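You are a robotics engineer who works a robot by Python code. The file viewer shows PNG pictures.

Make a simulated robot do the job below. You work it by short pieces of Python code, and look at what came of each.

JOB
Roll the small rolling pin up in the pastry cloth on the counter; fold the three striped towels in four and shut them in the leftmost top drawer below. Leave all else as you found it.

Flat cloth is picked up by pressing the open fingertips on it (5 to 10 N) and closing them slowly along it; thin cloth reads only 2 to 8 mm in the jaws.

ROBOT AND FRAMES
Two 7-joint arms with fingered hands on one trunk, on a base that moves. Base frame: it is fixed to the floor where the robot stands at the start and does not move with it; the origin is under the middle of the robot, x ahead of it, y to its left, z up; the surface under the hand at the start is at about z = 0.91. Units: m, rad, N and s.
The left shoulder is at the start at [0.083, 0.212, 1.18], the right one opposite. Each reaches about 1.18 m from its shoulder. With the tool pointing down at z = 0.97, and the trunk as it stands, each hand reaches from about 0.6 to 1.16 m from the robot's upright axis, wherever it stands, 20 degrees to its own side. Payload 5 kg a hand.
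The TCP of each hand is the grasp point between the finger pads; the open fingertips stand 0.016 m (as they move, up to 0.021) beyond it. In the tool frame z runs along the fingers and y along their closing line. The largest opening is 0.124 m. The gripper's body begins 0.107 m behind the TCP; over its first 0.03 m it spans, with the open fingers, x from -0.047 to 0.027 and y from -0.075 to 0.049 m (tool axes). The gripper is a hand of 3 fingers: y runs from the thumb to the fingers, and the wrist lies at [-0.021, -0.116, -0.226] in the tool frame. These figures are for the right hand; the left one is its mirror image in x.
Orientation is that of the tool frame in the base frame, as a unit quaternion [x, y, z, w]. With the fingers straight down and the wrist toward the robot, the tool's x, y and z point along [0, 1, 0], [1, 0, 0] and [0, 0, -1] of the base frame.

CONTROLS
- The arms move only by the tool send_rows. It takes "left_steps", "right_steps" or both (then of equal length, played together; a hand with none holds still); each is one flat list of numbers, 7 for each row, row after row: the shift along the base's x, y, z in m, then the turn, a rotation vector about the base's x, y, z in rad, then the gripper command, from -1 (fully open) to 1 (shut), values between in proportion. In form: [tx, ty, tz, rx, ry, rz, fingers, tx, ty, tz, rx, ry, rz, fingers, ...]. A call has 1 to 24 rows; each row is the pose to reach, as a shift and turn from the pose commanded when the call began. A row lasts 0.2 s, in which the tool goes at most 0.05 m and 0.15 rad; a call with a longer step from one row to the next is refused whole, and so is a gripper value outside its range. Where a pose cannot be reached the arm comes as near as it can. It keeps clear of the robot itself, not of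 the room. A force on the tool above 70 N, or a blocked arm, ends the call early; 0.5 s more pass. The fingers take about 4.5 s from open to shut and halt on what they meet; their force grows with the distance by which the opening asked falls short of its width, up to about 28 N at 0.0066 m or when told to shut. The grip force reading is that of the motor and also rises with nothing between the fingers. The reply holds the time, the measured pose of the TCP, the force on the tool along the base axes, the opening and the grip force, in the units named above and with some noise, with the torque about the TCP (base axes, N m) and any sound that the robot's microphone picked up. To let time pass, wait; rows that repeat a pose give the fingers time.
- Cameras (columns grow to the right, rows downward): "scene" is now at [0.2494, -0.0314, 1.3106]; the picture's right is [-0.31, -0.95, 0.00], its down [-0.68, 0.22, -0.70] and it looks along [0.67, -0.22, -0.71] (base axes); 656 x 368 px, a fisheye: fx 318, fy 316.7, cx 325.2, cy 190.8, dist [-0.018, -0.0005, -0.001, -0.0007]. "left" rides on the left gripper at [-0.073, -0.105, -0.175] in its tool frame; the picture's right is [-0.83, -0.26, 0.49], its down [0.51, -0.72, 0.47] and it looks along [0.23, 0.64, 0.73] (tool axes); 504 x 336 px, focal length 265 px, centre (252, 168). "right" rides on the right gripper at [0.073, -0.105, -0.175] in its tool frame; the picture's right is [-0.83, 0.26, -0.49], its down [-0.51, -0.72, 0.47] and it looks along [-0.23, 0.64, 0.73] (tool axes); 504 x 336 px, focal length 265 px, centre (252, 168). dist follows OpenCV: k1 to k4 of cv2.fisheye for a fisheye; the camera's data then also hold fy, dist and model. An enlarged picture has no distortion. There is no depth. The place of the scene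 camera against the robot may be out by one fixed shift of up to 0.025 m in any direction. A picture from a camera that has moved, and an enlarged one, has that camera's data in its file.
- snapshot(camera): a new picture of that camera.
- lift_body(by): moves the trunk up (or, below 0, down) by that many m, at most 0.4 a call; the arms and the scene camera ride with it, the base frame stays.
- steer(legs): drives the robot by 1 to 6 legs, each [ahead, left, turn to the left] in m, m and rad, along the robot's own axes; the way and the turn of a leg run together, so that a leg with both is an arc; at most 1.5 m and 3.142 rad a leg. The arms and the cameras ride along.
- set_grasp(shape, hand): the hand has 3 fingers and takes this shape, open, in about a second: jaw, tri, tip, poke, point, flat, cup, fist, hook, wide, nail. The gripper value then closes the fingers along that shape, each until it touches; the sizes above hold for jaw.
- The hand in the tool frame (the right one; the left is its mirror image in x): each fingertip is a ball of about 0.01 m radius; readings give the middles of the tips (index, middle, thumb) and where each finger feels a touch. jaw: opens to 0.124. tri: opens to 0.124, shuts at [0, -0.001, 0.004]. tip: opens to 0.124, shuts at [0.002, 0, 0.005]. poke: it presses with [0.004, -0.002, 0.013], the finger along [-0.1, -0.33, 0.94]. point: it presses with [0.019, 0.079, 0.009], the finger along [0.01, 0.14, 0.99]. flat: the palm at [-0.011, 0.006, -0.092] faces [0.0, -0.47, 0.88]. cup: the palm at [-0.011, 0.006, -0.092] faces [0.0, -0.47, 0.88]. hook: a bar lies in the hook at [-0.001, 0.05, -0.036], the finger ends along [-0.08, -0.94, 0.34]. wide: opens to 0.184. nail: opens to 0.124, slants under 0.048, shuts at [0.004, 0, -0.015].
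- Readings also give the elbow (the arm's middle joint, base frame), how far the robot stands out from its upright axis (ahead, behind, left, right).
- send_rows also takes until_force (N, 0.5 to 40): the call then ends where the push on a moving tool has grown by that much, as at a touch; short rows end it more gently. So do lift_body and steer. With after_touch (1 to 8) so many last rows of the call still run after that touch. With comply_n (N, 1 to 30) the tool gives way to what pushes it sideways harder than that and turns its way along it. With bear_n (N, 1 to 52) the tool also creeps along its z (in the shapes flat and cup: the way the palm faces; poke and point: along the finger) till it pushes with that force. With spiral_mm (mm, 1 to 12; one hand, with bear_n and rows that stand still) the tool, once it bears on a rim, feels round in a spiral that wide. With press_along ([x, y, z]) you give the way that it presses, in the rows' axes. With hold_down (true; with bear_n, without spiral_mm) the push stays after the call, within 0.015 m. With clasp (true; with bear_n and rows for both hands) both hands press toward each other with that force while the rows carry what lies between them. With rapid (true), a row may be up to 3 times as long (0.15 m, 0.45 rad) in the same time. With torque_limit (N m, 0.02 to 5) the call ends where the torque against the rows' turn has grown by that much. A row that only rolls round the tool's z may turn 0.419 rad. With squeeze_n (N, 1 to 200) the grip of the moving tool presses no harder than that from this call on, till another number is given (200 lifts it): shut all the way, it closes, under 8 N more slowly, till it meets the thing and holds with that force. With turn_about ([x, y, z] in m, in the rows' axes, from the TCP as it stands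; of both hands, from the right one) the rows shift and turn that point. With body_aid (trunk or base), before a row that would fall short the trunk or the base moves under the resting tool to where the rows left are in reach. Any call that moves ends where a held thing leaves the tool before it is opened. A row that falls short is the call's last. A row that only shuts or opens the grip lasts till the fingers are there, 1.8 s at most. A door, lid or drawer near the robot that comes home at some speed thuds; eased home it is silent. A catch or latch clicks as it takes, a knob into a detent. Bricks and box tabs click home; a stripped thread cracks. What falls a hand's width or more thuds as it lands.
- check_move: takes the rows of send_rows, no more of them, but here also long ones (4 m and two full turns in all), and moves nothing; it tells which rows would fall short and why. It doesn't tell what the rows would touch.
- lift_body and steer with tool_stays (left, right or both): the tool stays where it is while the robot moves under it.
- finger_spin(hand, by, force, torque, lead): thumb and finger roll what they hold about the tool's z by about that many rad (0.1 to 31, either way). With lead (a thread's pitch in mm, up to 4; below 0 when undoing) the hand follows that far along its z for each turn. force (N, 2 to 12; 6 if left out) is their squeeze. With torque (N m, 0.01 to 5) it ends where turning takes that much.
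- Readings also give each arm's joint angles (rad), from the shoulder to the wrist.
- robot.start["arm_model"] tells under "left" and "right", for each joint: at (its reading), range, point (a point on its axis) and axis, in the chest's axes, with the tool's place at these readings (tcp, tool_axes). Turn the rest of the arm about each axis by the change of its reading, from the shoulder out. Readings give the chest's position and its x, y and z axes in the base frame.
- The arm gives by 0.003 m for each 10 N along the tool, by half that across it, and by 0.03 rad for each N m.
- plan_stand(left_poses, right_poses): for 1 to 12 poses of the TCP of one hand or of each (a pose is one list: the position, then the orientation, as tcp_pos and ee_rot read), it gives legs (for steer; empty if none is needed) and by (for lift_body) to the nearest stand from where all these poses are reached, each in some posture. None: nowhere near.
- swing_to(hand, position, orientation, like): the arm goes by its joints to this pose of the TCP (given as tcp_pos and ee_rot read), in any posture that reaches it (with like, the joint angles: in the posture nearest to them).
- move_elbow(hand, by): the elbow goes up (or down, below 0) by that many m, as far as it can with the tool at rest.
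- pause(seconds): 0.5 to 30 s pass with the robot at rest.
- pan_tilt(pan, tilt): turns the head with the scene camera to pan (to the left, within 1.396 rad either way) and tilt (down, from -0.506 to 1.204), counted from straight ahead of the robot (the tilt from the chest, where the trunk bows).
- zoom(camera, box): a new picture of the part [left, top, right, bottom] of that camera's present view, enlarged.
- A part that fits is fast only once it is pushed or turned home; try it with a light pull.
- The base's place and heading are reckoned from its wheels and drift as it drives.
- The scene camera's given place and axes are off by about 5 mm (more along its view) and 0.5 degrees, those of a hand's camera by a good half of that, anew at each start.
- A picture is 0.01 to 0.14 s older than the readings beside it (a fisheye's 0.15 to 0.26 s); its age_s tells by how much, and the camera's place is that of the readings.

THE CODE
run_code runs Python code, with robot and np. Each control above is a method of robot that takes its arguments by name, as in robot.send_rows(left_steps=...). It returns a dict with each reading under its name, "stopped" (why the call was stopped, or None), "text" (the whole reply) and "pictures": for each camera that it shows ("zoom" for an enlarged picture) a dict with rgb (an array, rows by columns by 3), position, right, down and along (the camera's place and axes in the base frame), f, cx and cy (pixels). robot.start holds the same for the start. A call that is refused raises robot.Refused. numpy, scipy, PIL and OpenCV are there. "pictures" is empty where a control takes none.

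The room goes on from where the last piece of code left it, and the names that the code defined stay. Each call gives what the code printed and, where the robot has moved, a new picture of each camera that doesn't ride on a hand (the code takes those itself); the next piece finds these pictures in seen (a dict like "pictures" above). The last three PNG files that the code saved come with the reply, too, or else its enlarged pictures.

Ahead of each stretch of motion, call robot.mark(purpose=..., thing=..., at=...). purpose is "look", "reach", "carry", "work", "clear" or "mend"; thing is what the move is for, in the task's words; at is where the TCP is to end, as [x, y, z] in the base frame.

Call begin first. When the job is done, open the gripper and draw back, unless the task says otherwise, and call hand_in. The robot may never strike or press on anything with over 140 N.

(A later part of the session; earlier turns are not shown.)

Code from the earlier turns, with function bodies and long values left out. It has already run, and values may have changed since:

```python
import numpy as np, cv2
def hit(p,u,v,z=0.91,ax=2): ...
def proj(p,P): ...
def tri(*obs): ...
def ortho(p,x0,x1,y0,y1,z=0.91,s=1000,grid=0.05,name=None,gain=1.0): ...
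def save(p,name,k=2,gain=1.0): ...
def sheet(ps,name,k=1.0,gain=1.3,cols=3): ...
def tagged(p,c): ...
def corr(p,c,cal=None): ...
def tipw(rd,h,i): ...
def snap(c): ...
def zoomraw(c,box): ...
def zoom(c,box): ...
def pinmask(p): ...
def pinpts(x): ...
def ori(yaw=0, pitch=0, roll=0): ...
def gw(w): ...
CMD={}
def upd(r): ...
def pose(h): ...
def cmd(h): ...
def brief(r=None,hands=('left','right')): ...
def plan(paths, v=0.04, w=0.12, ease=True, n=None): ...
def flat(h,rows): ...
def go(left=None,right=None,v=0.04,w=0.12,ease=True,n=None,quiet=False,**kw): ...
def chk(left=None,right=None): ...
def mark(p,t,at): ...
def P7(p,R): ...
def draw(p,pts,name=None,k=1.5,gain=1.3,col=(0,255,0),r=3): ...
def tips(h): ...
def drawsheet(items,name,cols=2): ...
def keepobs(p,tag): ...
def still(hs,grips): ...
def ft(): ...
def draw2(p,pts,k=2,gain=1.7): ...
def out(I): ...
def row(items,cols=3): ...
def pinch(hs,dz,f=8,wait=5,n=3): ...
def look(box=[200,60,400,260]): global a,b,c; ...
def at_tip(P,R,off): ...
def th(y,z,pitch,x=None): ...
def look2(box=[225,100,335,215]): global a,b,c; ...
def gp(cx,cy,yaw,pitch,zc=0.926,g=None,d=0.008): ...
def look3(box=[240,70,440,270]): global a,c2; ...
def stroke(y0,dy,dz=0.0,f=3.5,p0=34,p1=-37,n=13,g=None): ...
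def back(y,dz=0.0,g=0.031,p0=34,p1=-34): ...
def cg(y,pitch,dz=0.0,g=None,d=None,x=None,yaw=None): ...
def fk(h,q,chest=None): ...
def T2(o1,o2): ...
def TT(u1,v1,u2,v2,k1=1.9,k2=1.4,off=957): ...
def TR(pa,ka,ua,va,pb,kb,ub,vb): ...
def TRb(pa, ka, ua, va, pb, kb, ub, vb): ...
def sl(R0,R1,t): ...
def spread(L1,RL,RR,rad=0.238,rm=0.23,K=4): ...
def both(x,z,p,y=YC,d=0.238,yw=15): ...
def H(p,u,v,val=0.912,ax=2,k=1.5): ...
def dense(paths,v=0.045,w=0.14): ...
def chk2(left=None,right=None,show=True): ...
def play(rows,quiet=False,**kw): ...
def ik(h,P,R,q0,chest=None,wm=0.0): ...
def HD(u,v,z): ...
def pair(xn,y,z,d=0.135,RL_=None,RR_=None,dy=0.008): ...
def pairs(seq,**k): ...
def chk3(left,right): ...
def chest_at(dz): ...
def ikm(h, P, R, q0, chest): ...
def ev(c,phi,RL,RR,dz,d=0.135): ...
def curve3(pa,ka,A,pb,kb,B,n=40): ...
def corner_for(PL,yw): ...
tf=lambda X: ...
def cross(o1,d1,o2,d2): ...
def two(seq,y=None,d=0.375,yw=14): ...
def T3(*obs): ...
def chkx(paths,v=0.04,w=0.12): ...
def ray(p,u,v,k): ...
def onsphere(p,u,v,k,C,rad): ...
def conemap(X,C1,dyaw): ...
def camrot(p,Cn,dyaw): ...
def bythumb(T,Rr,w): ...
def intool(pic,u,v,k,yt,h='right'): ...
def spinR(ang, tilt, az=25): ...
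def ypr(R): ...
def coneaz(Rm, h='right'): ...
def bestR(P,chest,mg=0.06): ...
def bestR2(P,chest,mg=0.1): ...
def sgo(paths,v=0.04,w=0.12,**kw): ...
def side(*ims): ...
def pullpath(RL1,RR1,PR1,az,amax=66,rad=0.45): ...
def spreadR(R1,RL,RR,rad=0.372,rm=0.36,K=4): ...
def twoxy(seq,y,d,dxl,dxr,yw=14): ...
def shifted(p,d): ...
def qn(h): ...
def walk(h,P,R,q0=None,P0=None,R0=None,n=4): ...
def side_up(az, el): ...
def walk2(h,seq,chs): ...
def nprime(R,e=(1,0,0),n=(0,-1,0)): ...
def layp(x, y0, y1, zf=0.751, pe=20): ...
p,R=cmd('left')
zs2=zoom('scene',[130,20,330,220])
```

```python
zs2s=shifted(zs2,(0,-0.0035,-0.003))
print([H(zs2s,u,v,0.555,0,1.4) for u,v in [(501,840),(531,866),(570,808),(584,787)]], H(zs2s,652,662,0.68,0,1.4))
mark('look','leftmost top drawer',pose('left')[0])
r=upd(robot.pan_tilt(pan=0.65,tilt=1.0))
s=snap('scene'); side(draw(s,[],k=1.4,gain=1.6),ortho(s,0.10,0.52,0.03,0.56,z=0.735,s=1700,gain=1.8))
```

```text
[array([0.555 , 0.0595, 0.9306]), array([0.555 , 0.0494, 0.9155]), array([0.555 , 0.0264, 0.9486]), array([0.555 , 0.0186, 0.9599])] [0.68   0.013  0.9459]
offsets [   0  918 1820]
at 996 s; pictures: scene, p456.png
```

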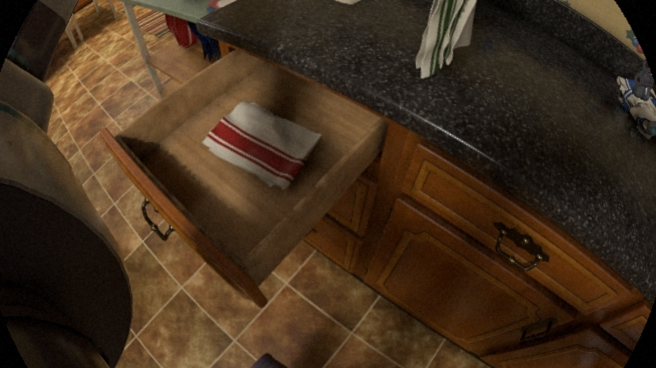

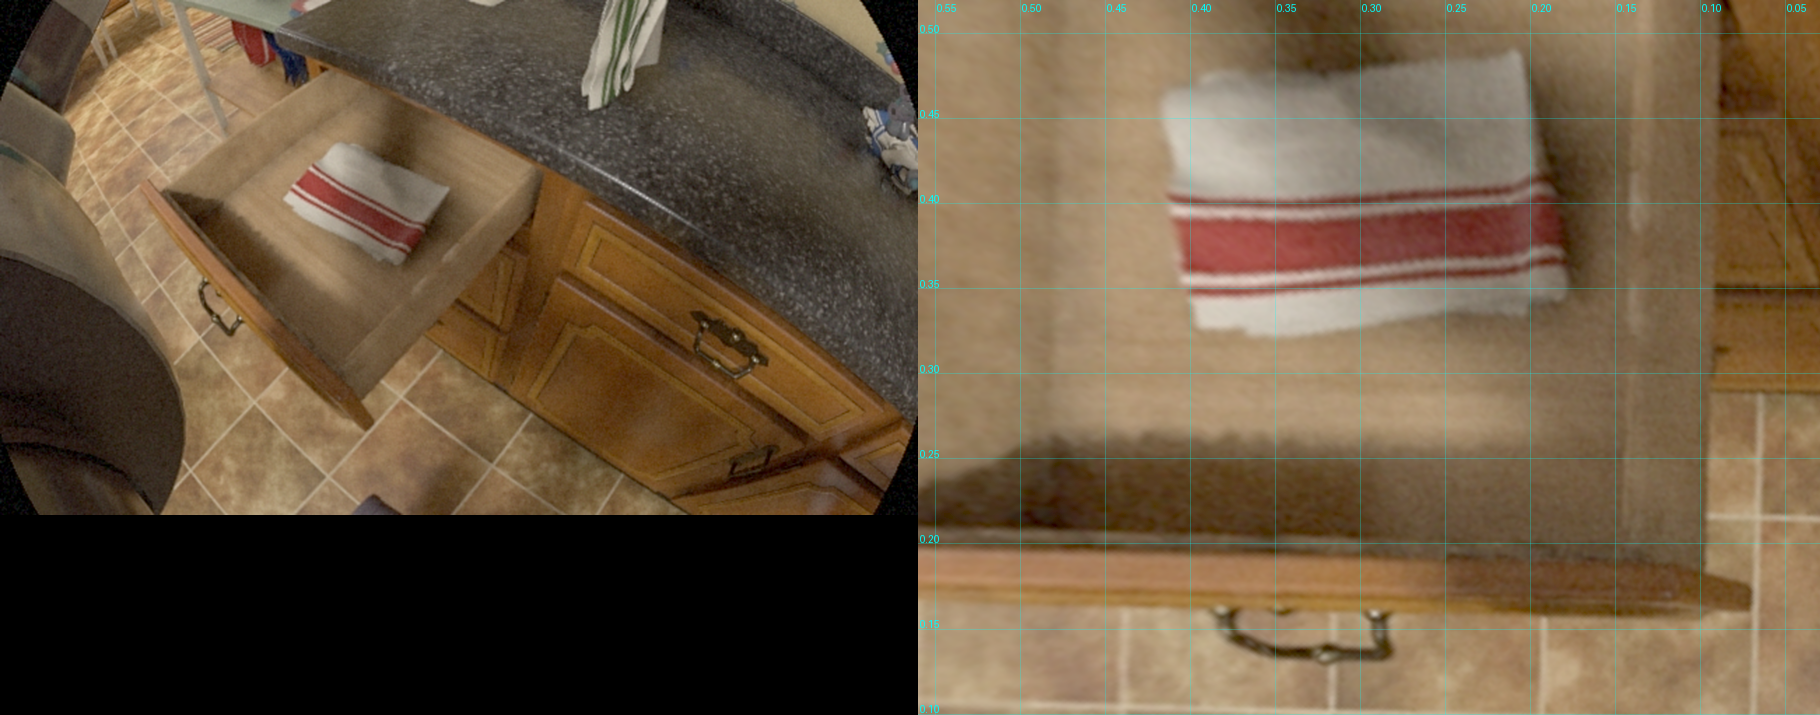

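```python
RG=ori(-91,0.5,4); y0=0.16
carry=[((0.52,0.09,1.19),ori(-90,0.5,6),None),((0.36,0.17,1.17),RG,None),((0.283,0.175,1.10),RG,None),((0.277,y0,1.0),RG,None)]
layG=[((0.277,y0+0.003,0.975),RG,None),((0.277,y0+0.014,0.94),RG,None),((0.278,y0+0.045,0.903),ori(-91,3,4),None),((0.28,y0+0.11,0.838),ori(-91,8,4),None),((0.282,y0+0.165,0.775),ori(-91,12,4),None),((0.283,y0+0.195,0.754),ori(-91,12,4),None)]
if chkx(dict(left=carry+layG),v=0.025):
    mark('carry','green towel',layG[-1][0])
    r=go(left=carry,v=0.024)
    upd(robot.pause(seconds=1.5))
    s=snap('scene'); side(draw(s,[],k=1.4,gain=1.8),draw(snap('left'),[],k=1.8,gain=1.4))
```

```text
38 [('left', '14, 15, 16 ', 'joint 4 at its end (1 is at the shoulder); short by 0.006 m and 0.0 rad')]
at 996 s; pictures: scene
```

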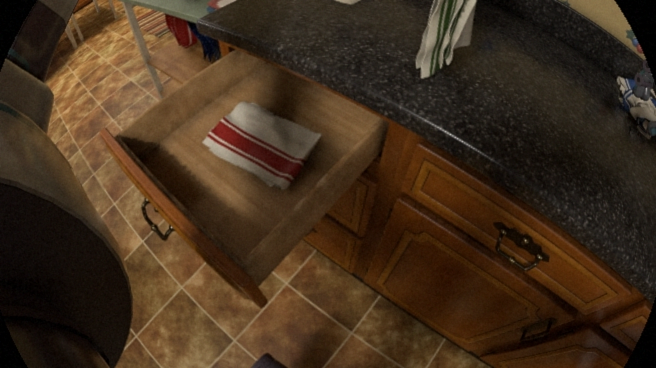

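```python
mark('carry','green towel',layG[-1][0])
p,R=cmd('left'); r=go(left=[(p+[0,0.01,0.02],R,None)],v=0.012,quiet=True)
r=upd(robot.steer(legs=[[-0.09,0,0]])); CMD.clear(); brief(r); print(r['robot x, y, heading'])
B=np.array([r['robot x, y, heading'][0],r['robot x, y, heading'][1],0])
carry=[((0.38,0.15,1.17),RG,None),((0.285,0.175,1.10),RG,None),((0.277,y0,1.0),RG,None)]
if chkx(dict(left=carry+layG),v=0.025):
    r=go(left=carry,v=0.024)
    upd(robot.pause(seconds=1.5))
    s=snap('scene'); side(draw(s,[],k=1.4,gain=1.8),draw(snap('left'),[],k=1.8,gain=1.4))
```

```text
t 998.3 stopped: None
  left [0.5286 0.045  1.1846] ypr [-88.8   0.5   6.9] F [0.2, 0.8, 0.1] w 0.0 ff 27.6 elb [0.2232, 0.4481, 1.2459]
  right [ 0.5322 -0.3006  1.0489] ypr [34.7 17.9 -0.1] F [-0.4, 0.4, -0.1] w 0.039 ff 0.1 elb [0.0682, -0.6811, 1.375]
[-0.1813, -0.1032, 0.004]
34 OK
t 1002.9 stopped: None
  left [0.2756 0.1602 1.001 ] ypr [-90.9   0.5   4. ] F [0.1, 0.4, 0.3] w 0.0 ff 27.4 elb [-0.022, 0.5839, 1.1299]
   > left joints allow a turn about the tool's z of: [2.793, -0.524]
offsets [   0  918 1825]
at 1005 s; pictures: scene, p457.png
```

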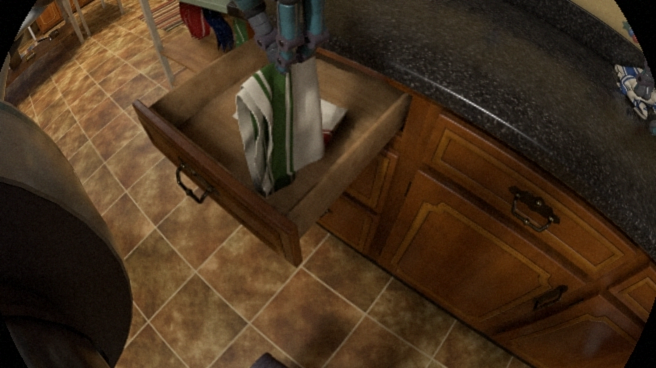

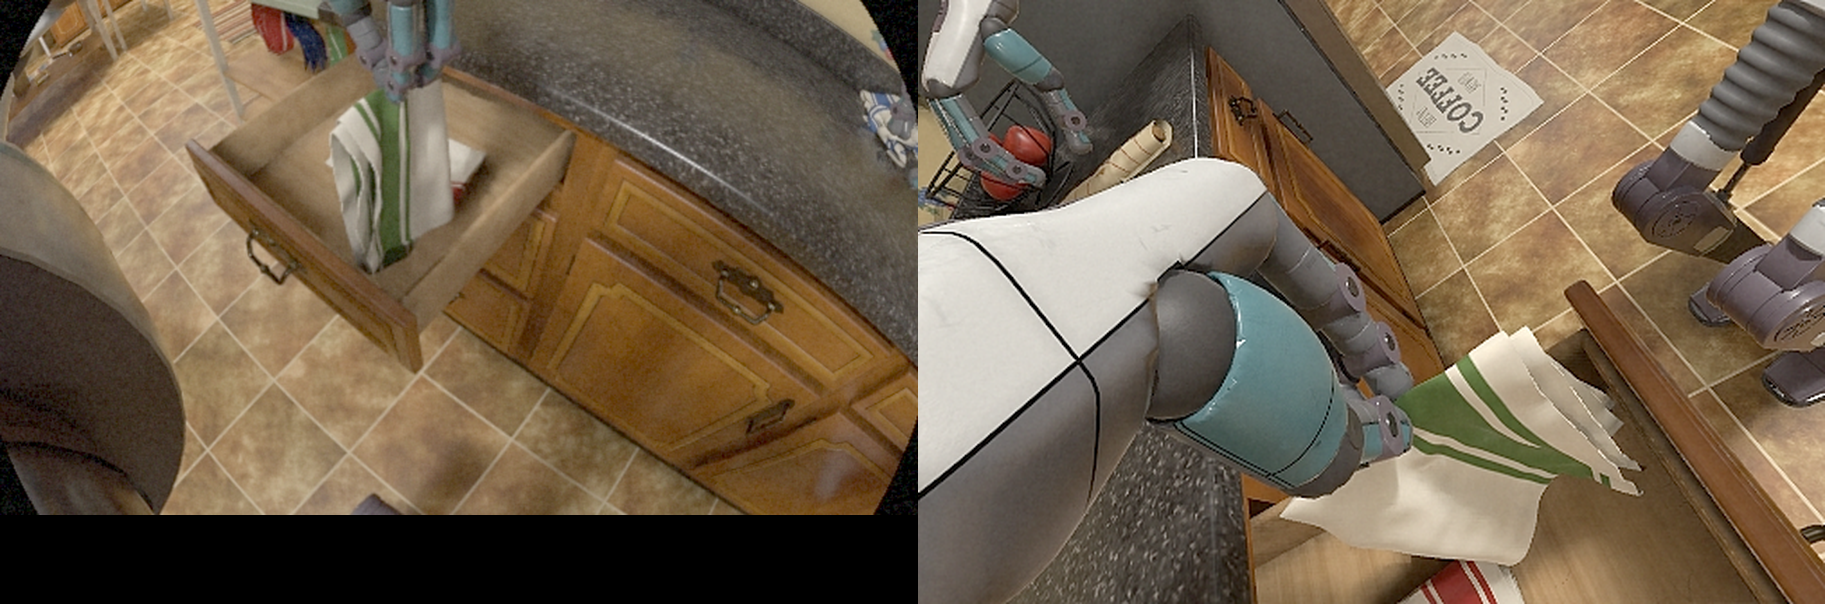

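```python
zl=zoom('left',[280,160,504,336]); zs2=zoom('scene',[200,70,360,230])
side(draw(zs2,[],k=1.3,gain=2.0),draw(zl,[(x,y,0.733) for x in (0.2,0.25,0.3,0.35) for y in (0.1,0.15,0.2,0.25)],k=2.1,gain=1.8))
```

```text
offsets [   0  852 1910]
at 1005 s; pictures: p458.png
```

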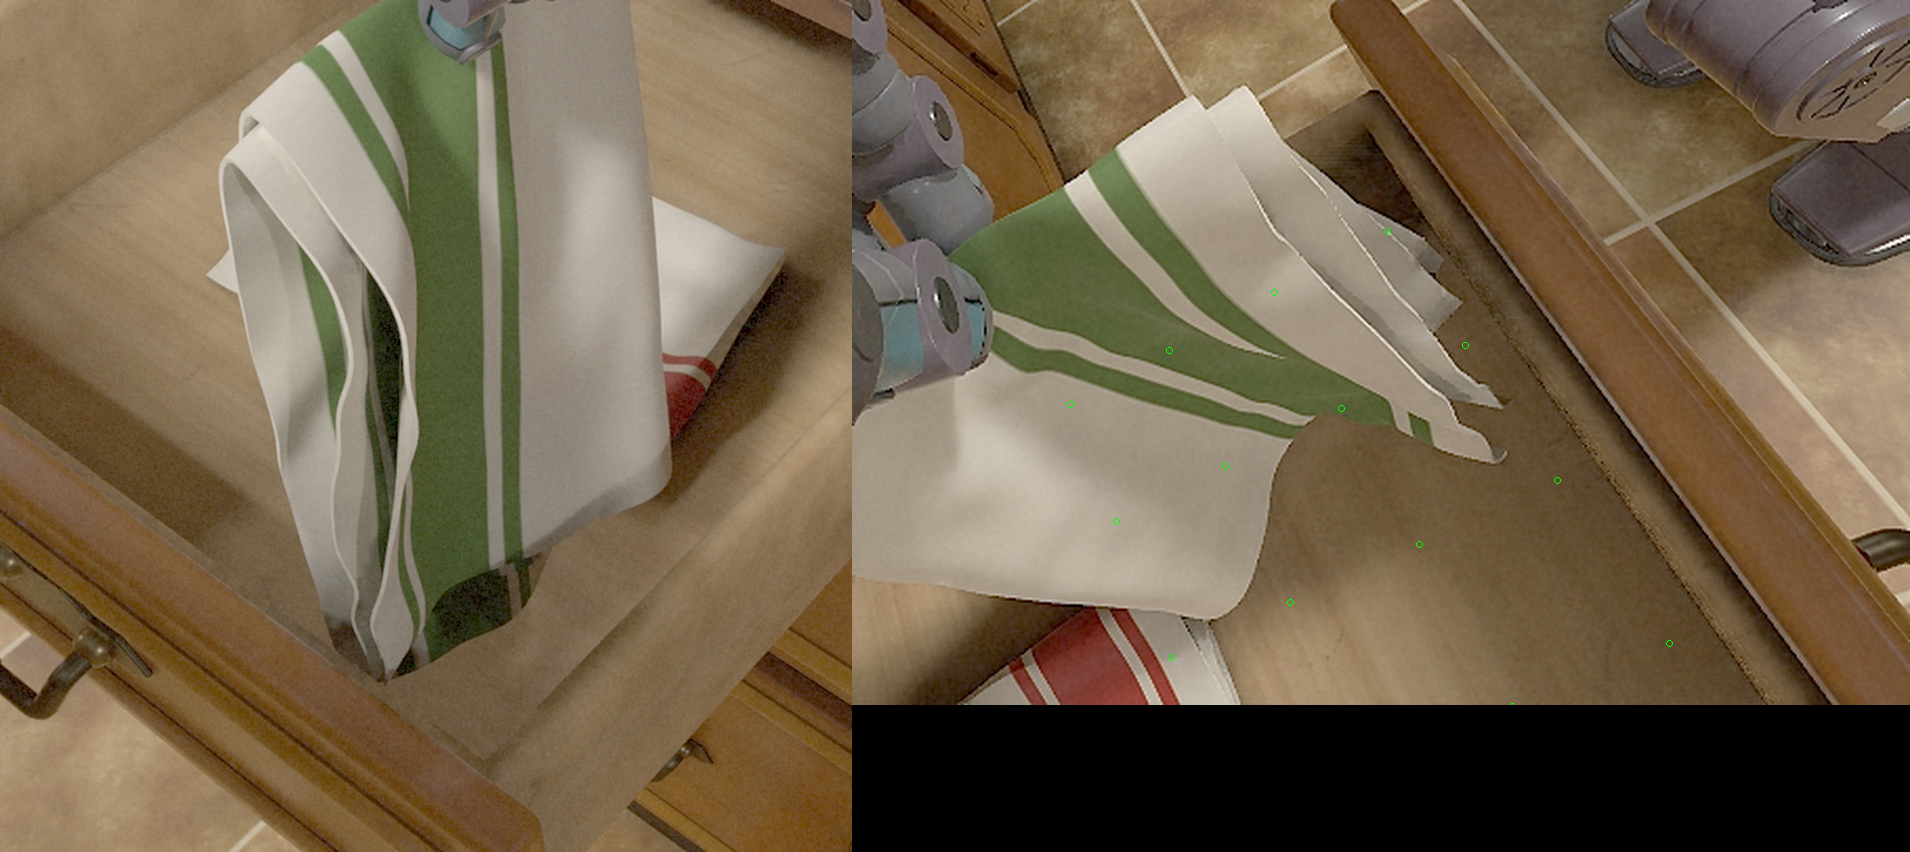

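```python
o=852
for nm,(u,v),z in [('long outer',(1503,460),0.777),('long inner',(1503,408),0.762),('short inner',(1460,300),0.795),('short outer',(1440,265),0.807),('long hem mid',(1340,418),0.775),('long hem',(1280,460),0.775),('long far',(1235,610),0.775)]:
    P=H(zl,u-o,v,z,2,2.1); print(nm,P,((proj(zs2,P)+.5)*1.3).round(),round(np.linalg.norm(P-pose('left')[0]),3))
for nm,(u,v),z in [('short corner',(385,682),0.80),('short hem',(435,598),0.80),('short hem',(530,555),0.80),('short far',(668,485),0.795),('long mid',(510,620),0.765)]:
    P=H(zs2,u,v,z,2,1.3); print(nm,P,round(np.linalg.norm(P-pose('left')[0]),3))
print(TR(zs2,1.3,385,682,zl,2.1,1440-o,265),TR(zs2,1.3,385,682,zl,2.1,1460-o,300))
```

```text
long outer [0.2093 0.1958 0.777 ] [335. 641.] 0.236
long inner [0.2009 0.1797 0.762 ] [360. 706.] 0.251
short inner [0.1925 0.154  0.795 ] [385. 715.] 0.222
short outer [0.1914 0.1456 0.807 ] [398. 713.] 0.212
long hem mid [0.2465 0.1638 0.775 ] [481. 619.] 0.228
long hem [0.2714 0.1672 0.775 ] [520. 566.] 0.226
long far [0.3078 0.2018 0.775 ] [512. 454.] 0.232
short corner [0.1995 0.1593 0.8   ] 0.215
short hem [0.2325 0.168  0.8   ] 0.206
short hem [0.2642 0.1546 0.8   ] 0.201
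short far [0.3182 0.1384 0.795 ] 0.211
long mid [0.2566 0.1602 0.765 ] 0.237
(array([0.192 , 0.1495, 0.8193]), array([0.0006, 0.0006])) (array([0.1947, 0.1565, 0.8069]), array([0.0024, 0.0024]))
at 1005 s; pictures: none, as the robot has not moved
```

```python
y0=0.135
layG=[((0.283,y0,0.992),RG,None),((0.283,y0+0.008,0.972),RG,None),((0.283,y0+0.036,0.937),RG,None),((0.283,y0+0.074,0.90),ori(-91,3,4),None)]
layG2=[((0.284,y0+0.135,0.838),ori(-91,8,4),None),((0.285,y0+0.19,0.775),ori(-91,12,4),None),((0.286,y0+0.22,0.756),ori(-91,12,4),None)]
if chkx(dict(left=layG+layG2),v=0.016):
    r=go(left=layG,v=0.014)
    zl=zoom('left',[250,120,504,336]); zs2=zoom('scene',[190,70,360,230])
    side(draw(zs2,[],k=1.3,gain=2.0),draw(zl,[],k=2.1,gain=1.8))
```

```text
26 OK
t 1007.6 stopped: None
  left [0.2816 0.2093 0.9016] ypr [-90.9   2.5   4. ] F [-0.1, 0.4, 0.5] w 0.0 ff 27.8 elb [-0.073, 0.5889, 1.1019]
   > left joints allow a turn about the tool's z of: [2.618, -0.698]
offsets [   0  852 1910]
at 1008 s; pictures: scene, p459.png
```

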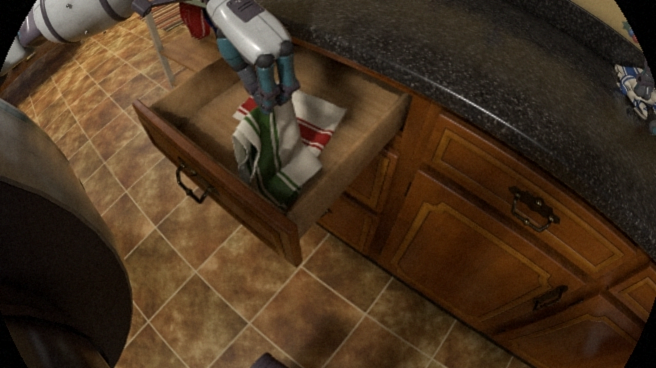

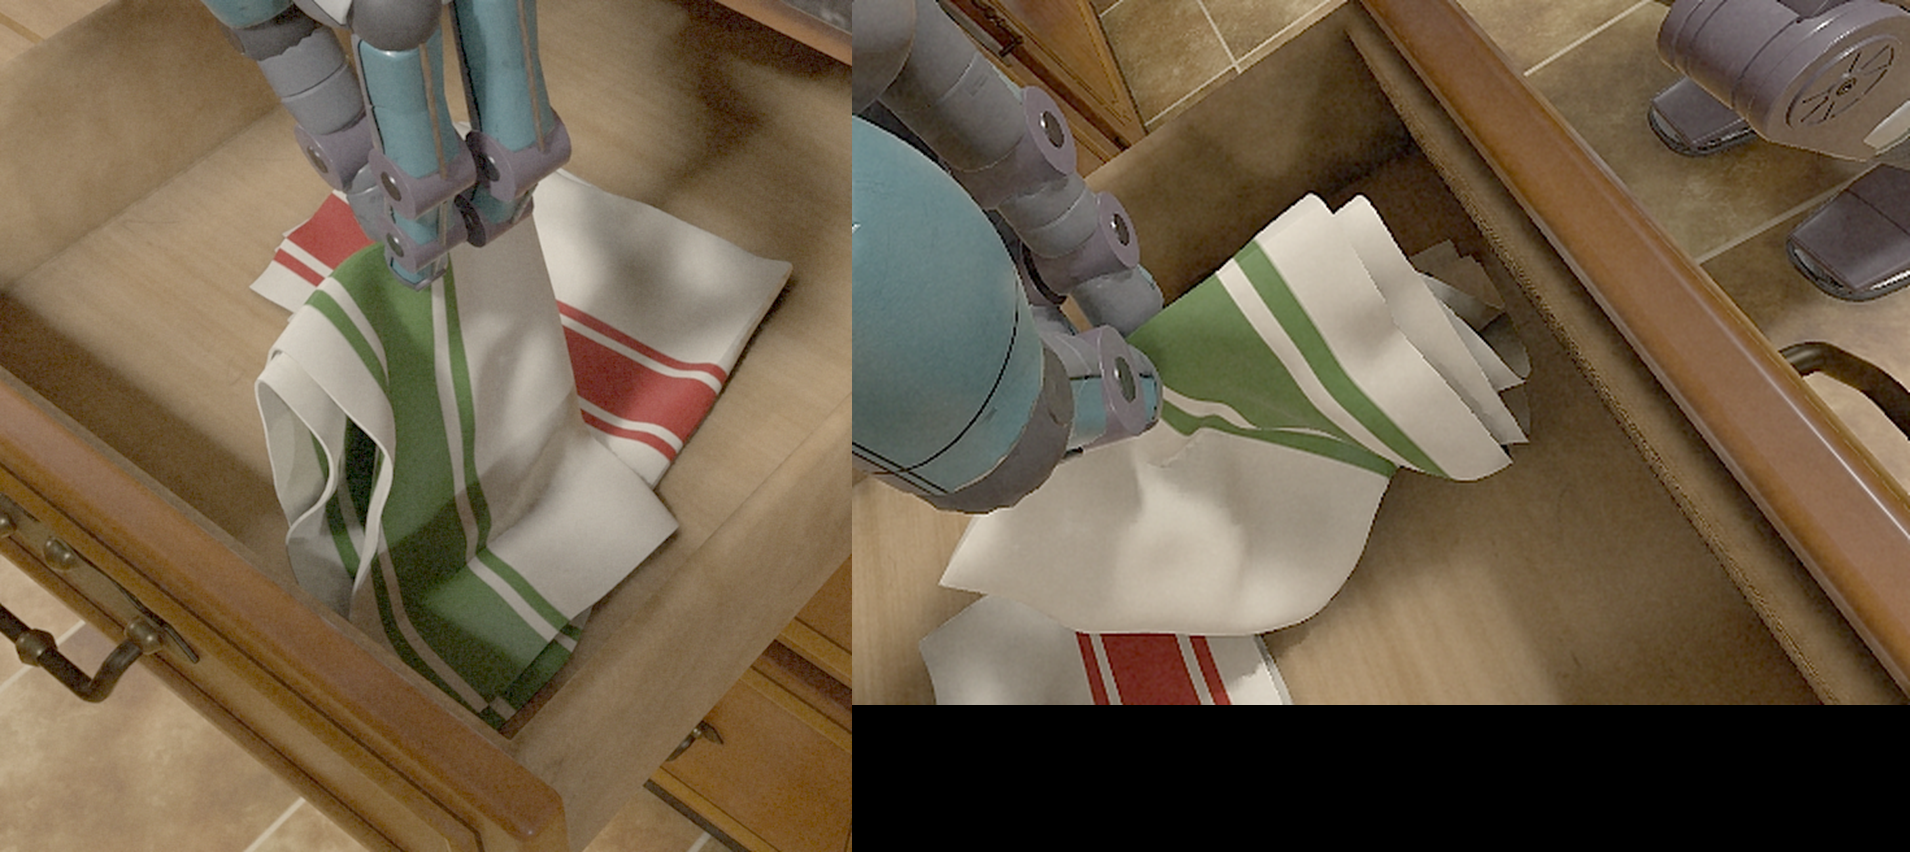

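```python
print([H(zs2,u,v,0.74,2,1.3) for u,v in [(678,525),(560,640),(485,710)]],H(zs2,570,665,0.735,2,1.3))
layG2=[((0.284,0.262,0.84),ori(-91,8,4),None),((0.285,0.31,0.778),ori(-91,12,4),None),((0.286,0.333,0.758),ori(-91,12,4),None)]
r=go(left=layG2,v=0.014,until_force=None) if False else go(left=layG2,v=0.014)
zl=zoom('left',[250,100,504,336]); zs2=zoom('scene',[190,70,360,230])
side(draw(zs2,[],k=1.3,gain=2.0),draw(zl,[],k=2.1,gain=1.8))
```

```text
[array([0.3354, 0.1522, 0.74  ]), array([0.2636, 0.1552, 0.74  ]), array([0.2227, 0.1578, 0.74  ])] [0.2594 0.1471 0.735 ]
t 1011.9 stopped: None
  left [0.2852 0.3331 0.7586] ypr [-91.   11.9   4. ] F [0.1, 0.1, 0.3] w 0.0 ff 28.0 elb [-0.12, 0.588, 1.085]
   > left joints allow a turn about the tool's z of: [2.094, -1.047]
offsets [   0  852 1910]
at 1012 s; pictures: scene, p460.png
```

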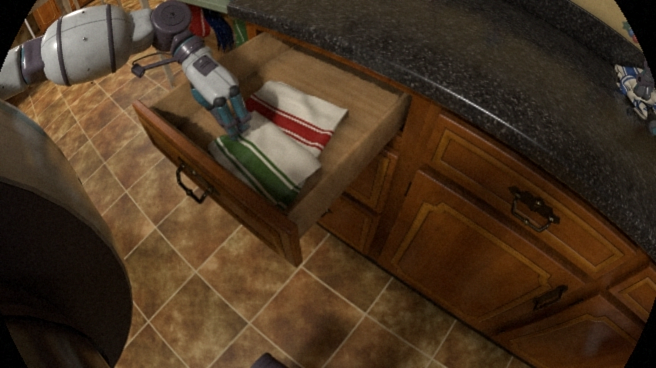

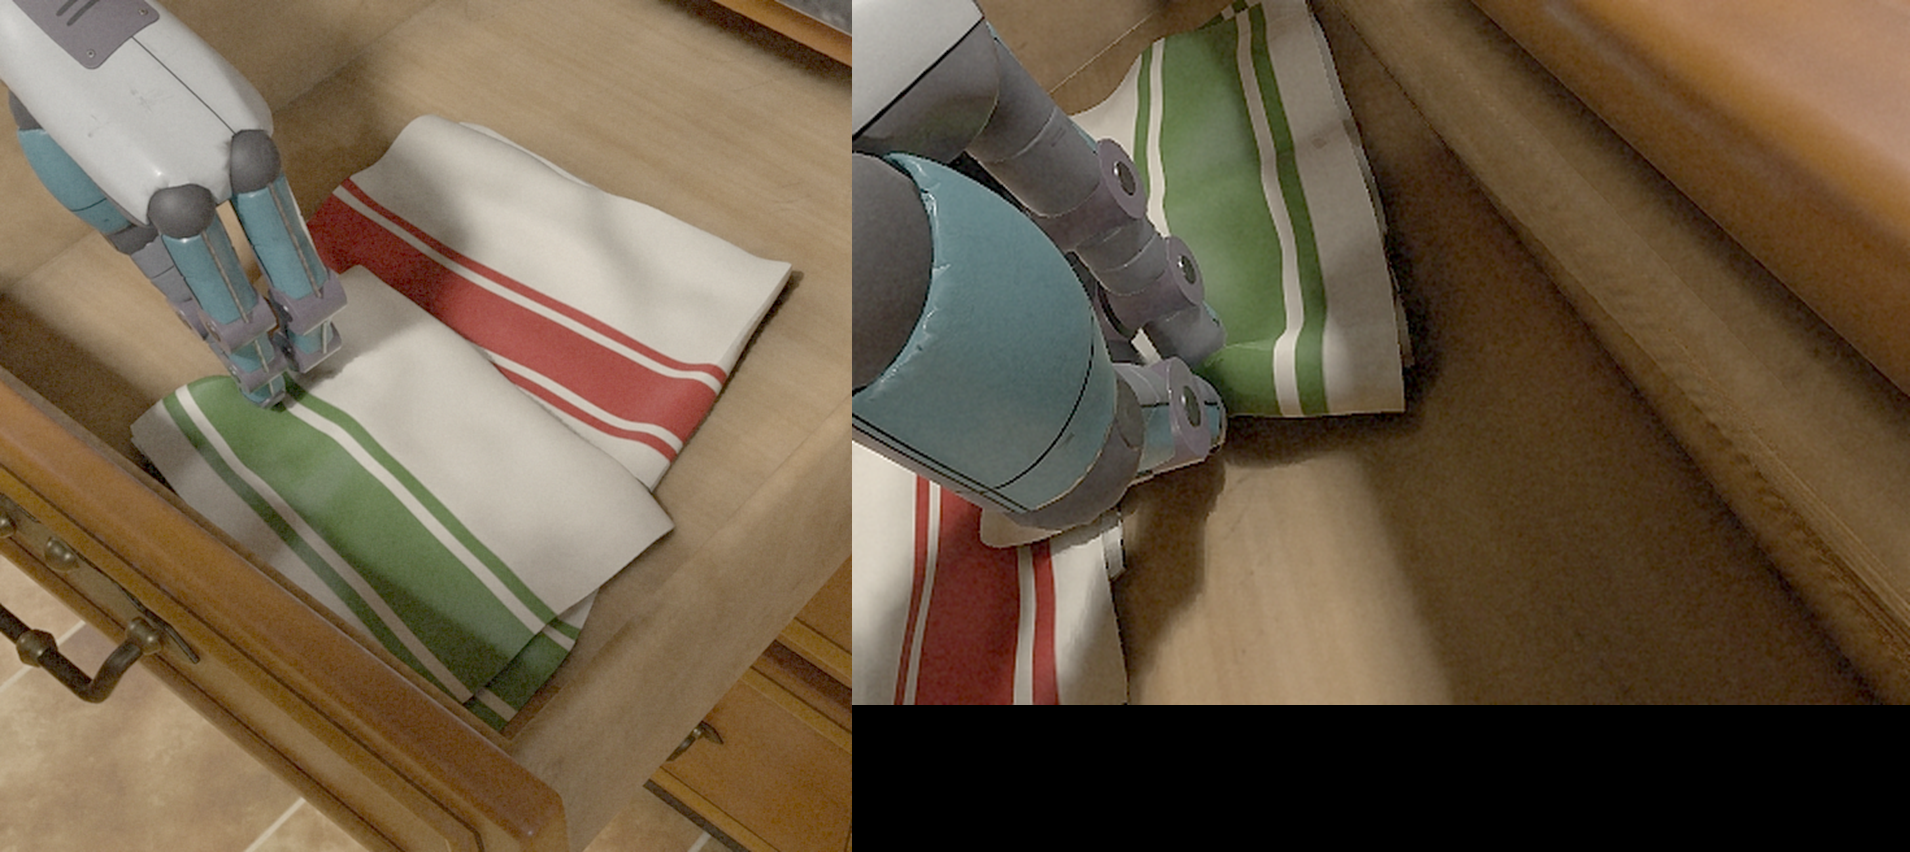

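```python
p,R=cmd('left'); mark('clear','green towel',(0.33,0.33,1.0))
r=play(dict(left=[(p+[0,0.002,0.005],R,gw(0.024)),(p+[0,0.003,0.007],R,gw(0.024)),(p+[0,0.003,0.007],R,gw(0.024))]),quiet=True)
r=go(left=[(p+[0,0.01,0.05],R,None),((0.30,0.36,0.90),ori(-85,10,4),None),((0.36,0.34,1.02),ori(-65,8,-10),None)],v=0.03)
zl=snap('left'); zs2=zoom('scene',[190,70,360,230])
side(draw(zs2,[],k=1.3,gain=2.0),draw(zl,[],k=2.1,gain=1.8))
```

```text
t 1015.6 stopped: None
  left [0.3587 0.3396 1.0209] ypr [-64.9   8.  -10. ] F [-0.4, 0.4, 0.4] w 0.0264 ff 0.1 elb [-0.0671, 0.5889, 1.1089]
   > left joints allow a turn about the tool's z of: [1.396, -2.269]
offsets [   0  852 1910]
at 1016 s; pictures: scene, p461.png
```

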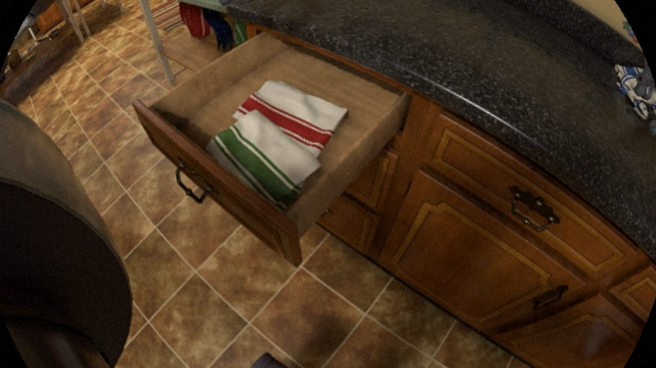

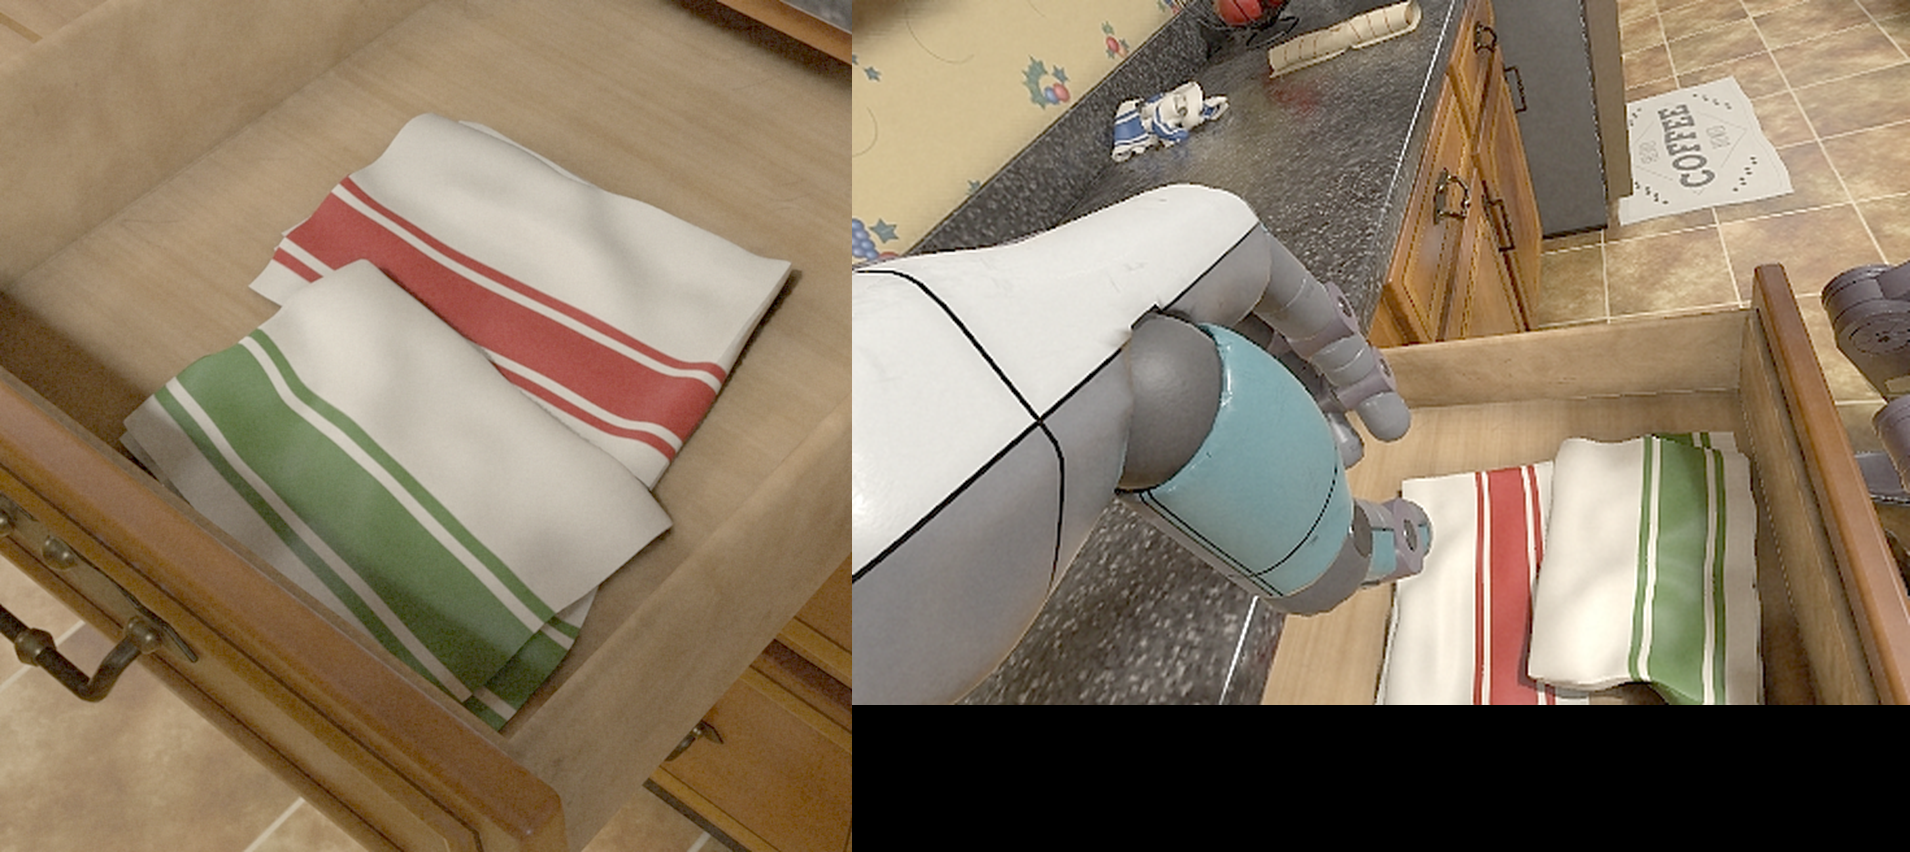

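```python
zl2=zoom('left',[320,190,450,280]); zs3=zoom('scene',[275,150,335,215])
side(draw(zs3,[],k=1.3,gain=2.2),draw(zl2,[],k=2.1,gain=1.5))
out(ortho(zl,0.15,0.52,0.05,0.42,z=0.745,s=2000,gain=1.5))
```

```text
offsets [   0  852 1910]
at 1016 s; pictures: p462.png, p463.png
```

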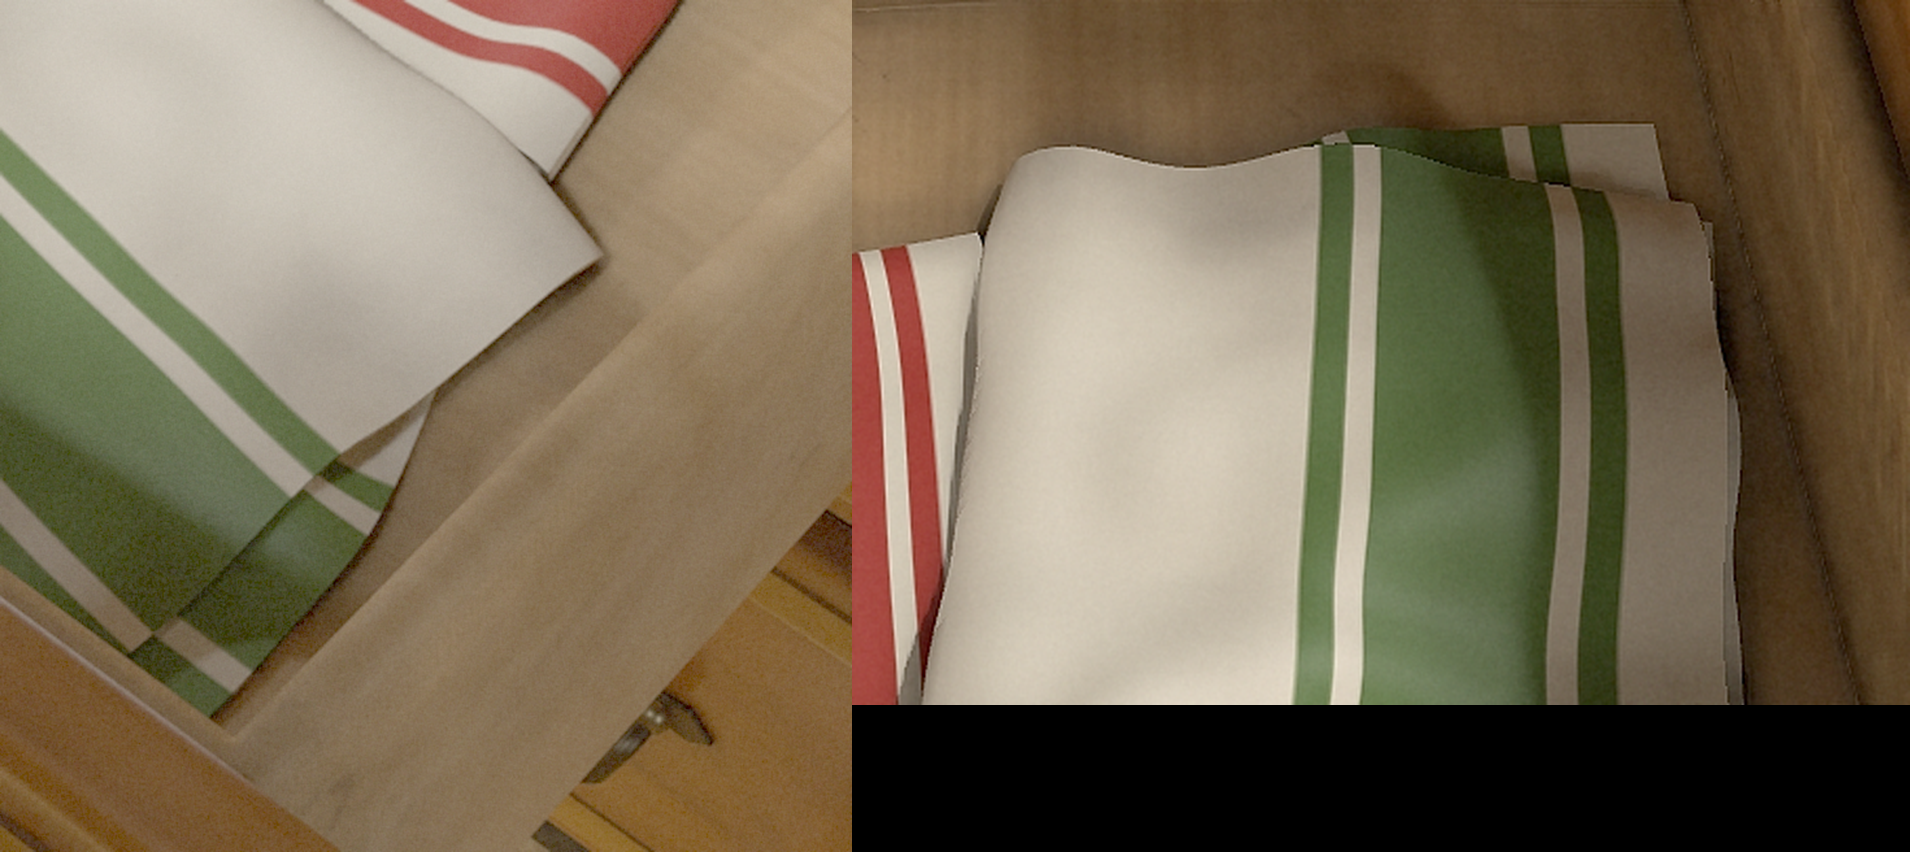

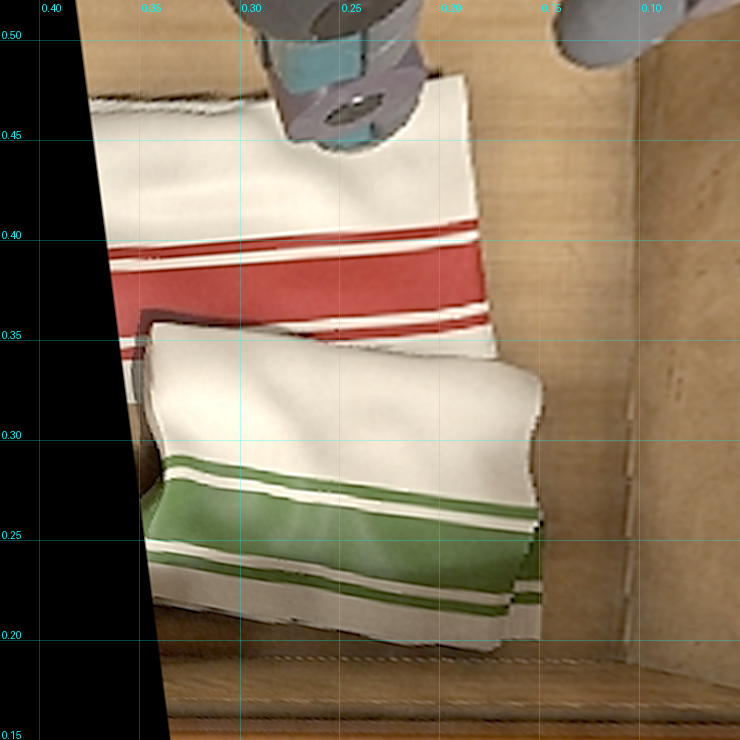

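```python
mark('look','blue towel',pose('right')[0])
r=upd(robot.pan_tilt(pan=-0.12,tilt=0.65))
s=snap('scene'); u,v=proj(s,(0.97,-0.49,0.93)); print(u,v)
zb=zoom('scene',[int(u-45),int(v-40),int(u+45),int(v+40)])
rr_=snap('right'); print(proj(rr_,(0.97,-0.49,0.93)))
ul,vl=proj(zl,(0.97,-0.49,0.93)); zlb=zoom('left',[int(ul-42),int(vl-28),int(ul+42),int(vl+28)])
side(draw(zb,[],k=1.6,gain=1.7),draw(zlb,[],k=1.8,gain=1.4))
```

```text
407.55806025402524 89.19727344645075
[388.0177 254.5801]
offsets [   0 1049 1956]
at 1017 s; pictures: scene, p464.png
```

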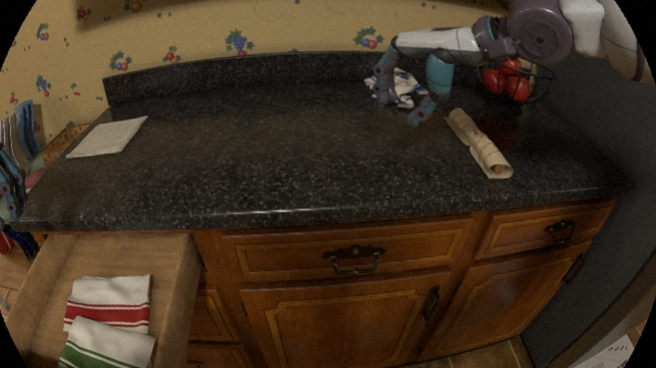

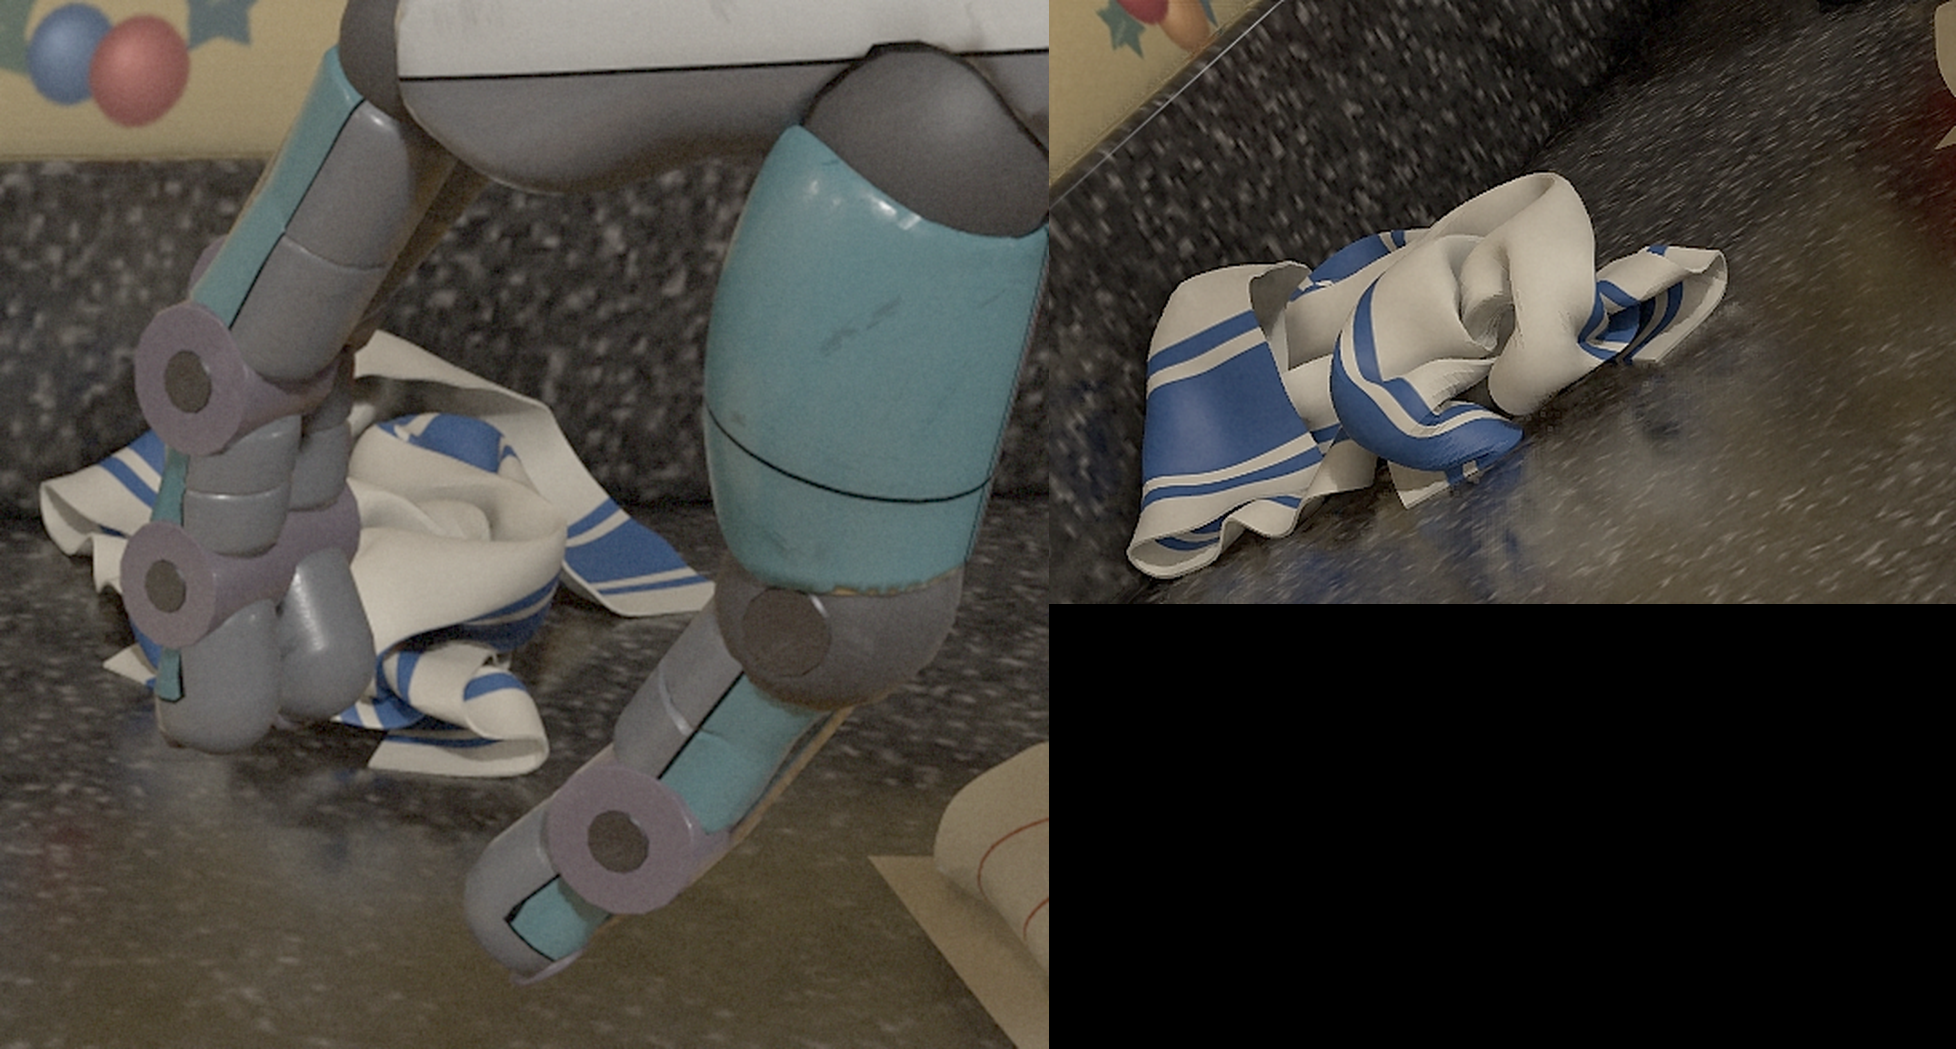

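```python
path=dict(right=[((0.66,-0.33,1.10),ori(50,14,-6),gw(0.04)),((0.80,-0.36,1.09),ori(65,10,-12),None)])
if chkx(path,v=0.035):
    mark('reach','blue towel',(0.88,-0.46,0.94))
    r=go(**path,v=0.035)
    s=snap('scene'); u,v=proj(s,(0.97,-0.49,0.93)); zb=zoom('scene',[int(u-45),int(v-40),int(u+45),int(v+40)])
    rr_=snap('right'); side(draw(zb,[],k=1.4,gain=1.7),draw(rr_,[],k=2.0,gain=1.5))
```

```text
10 OK
t 1019.5 stopped: None
  right [ 0.8007 -0.3605  1.0892] ypr [ 65.2  10.  -11.8] F [-0.3, 0.3, 0.1] w 0.039 ff 0.0 elb [0.2841, -0.5879, 1.242]
   > right joints allow a turn about the tool's z of: [0.873, -0.349]
offsets [   0  918 1926]
at 1019 s; pictures: scene, p465.png
```

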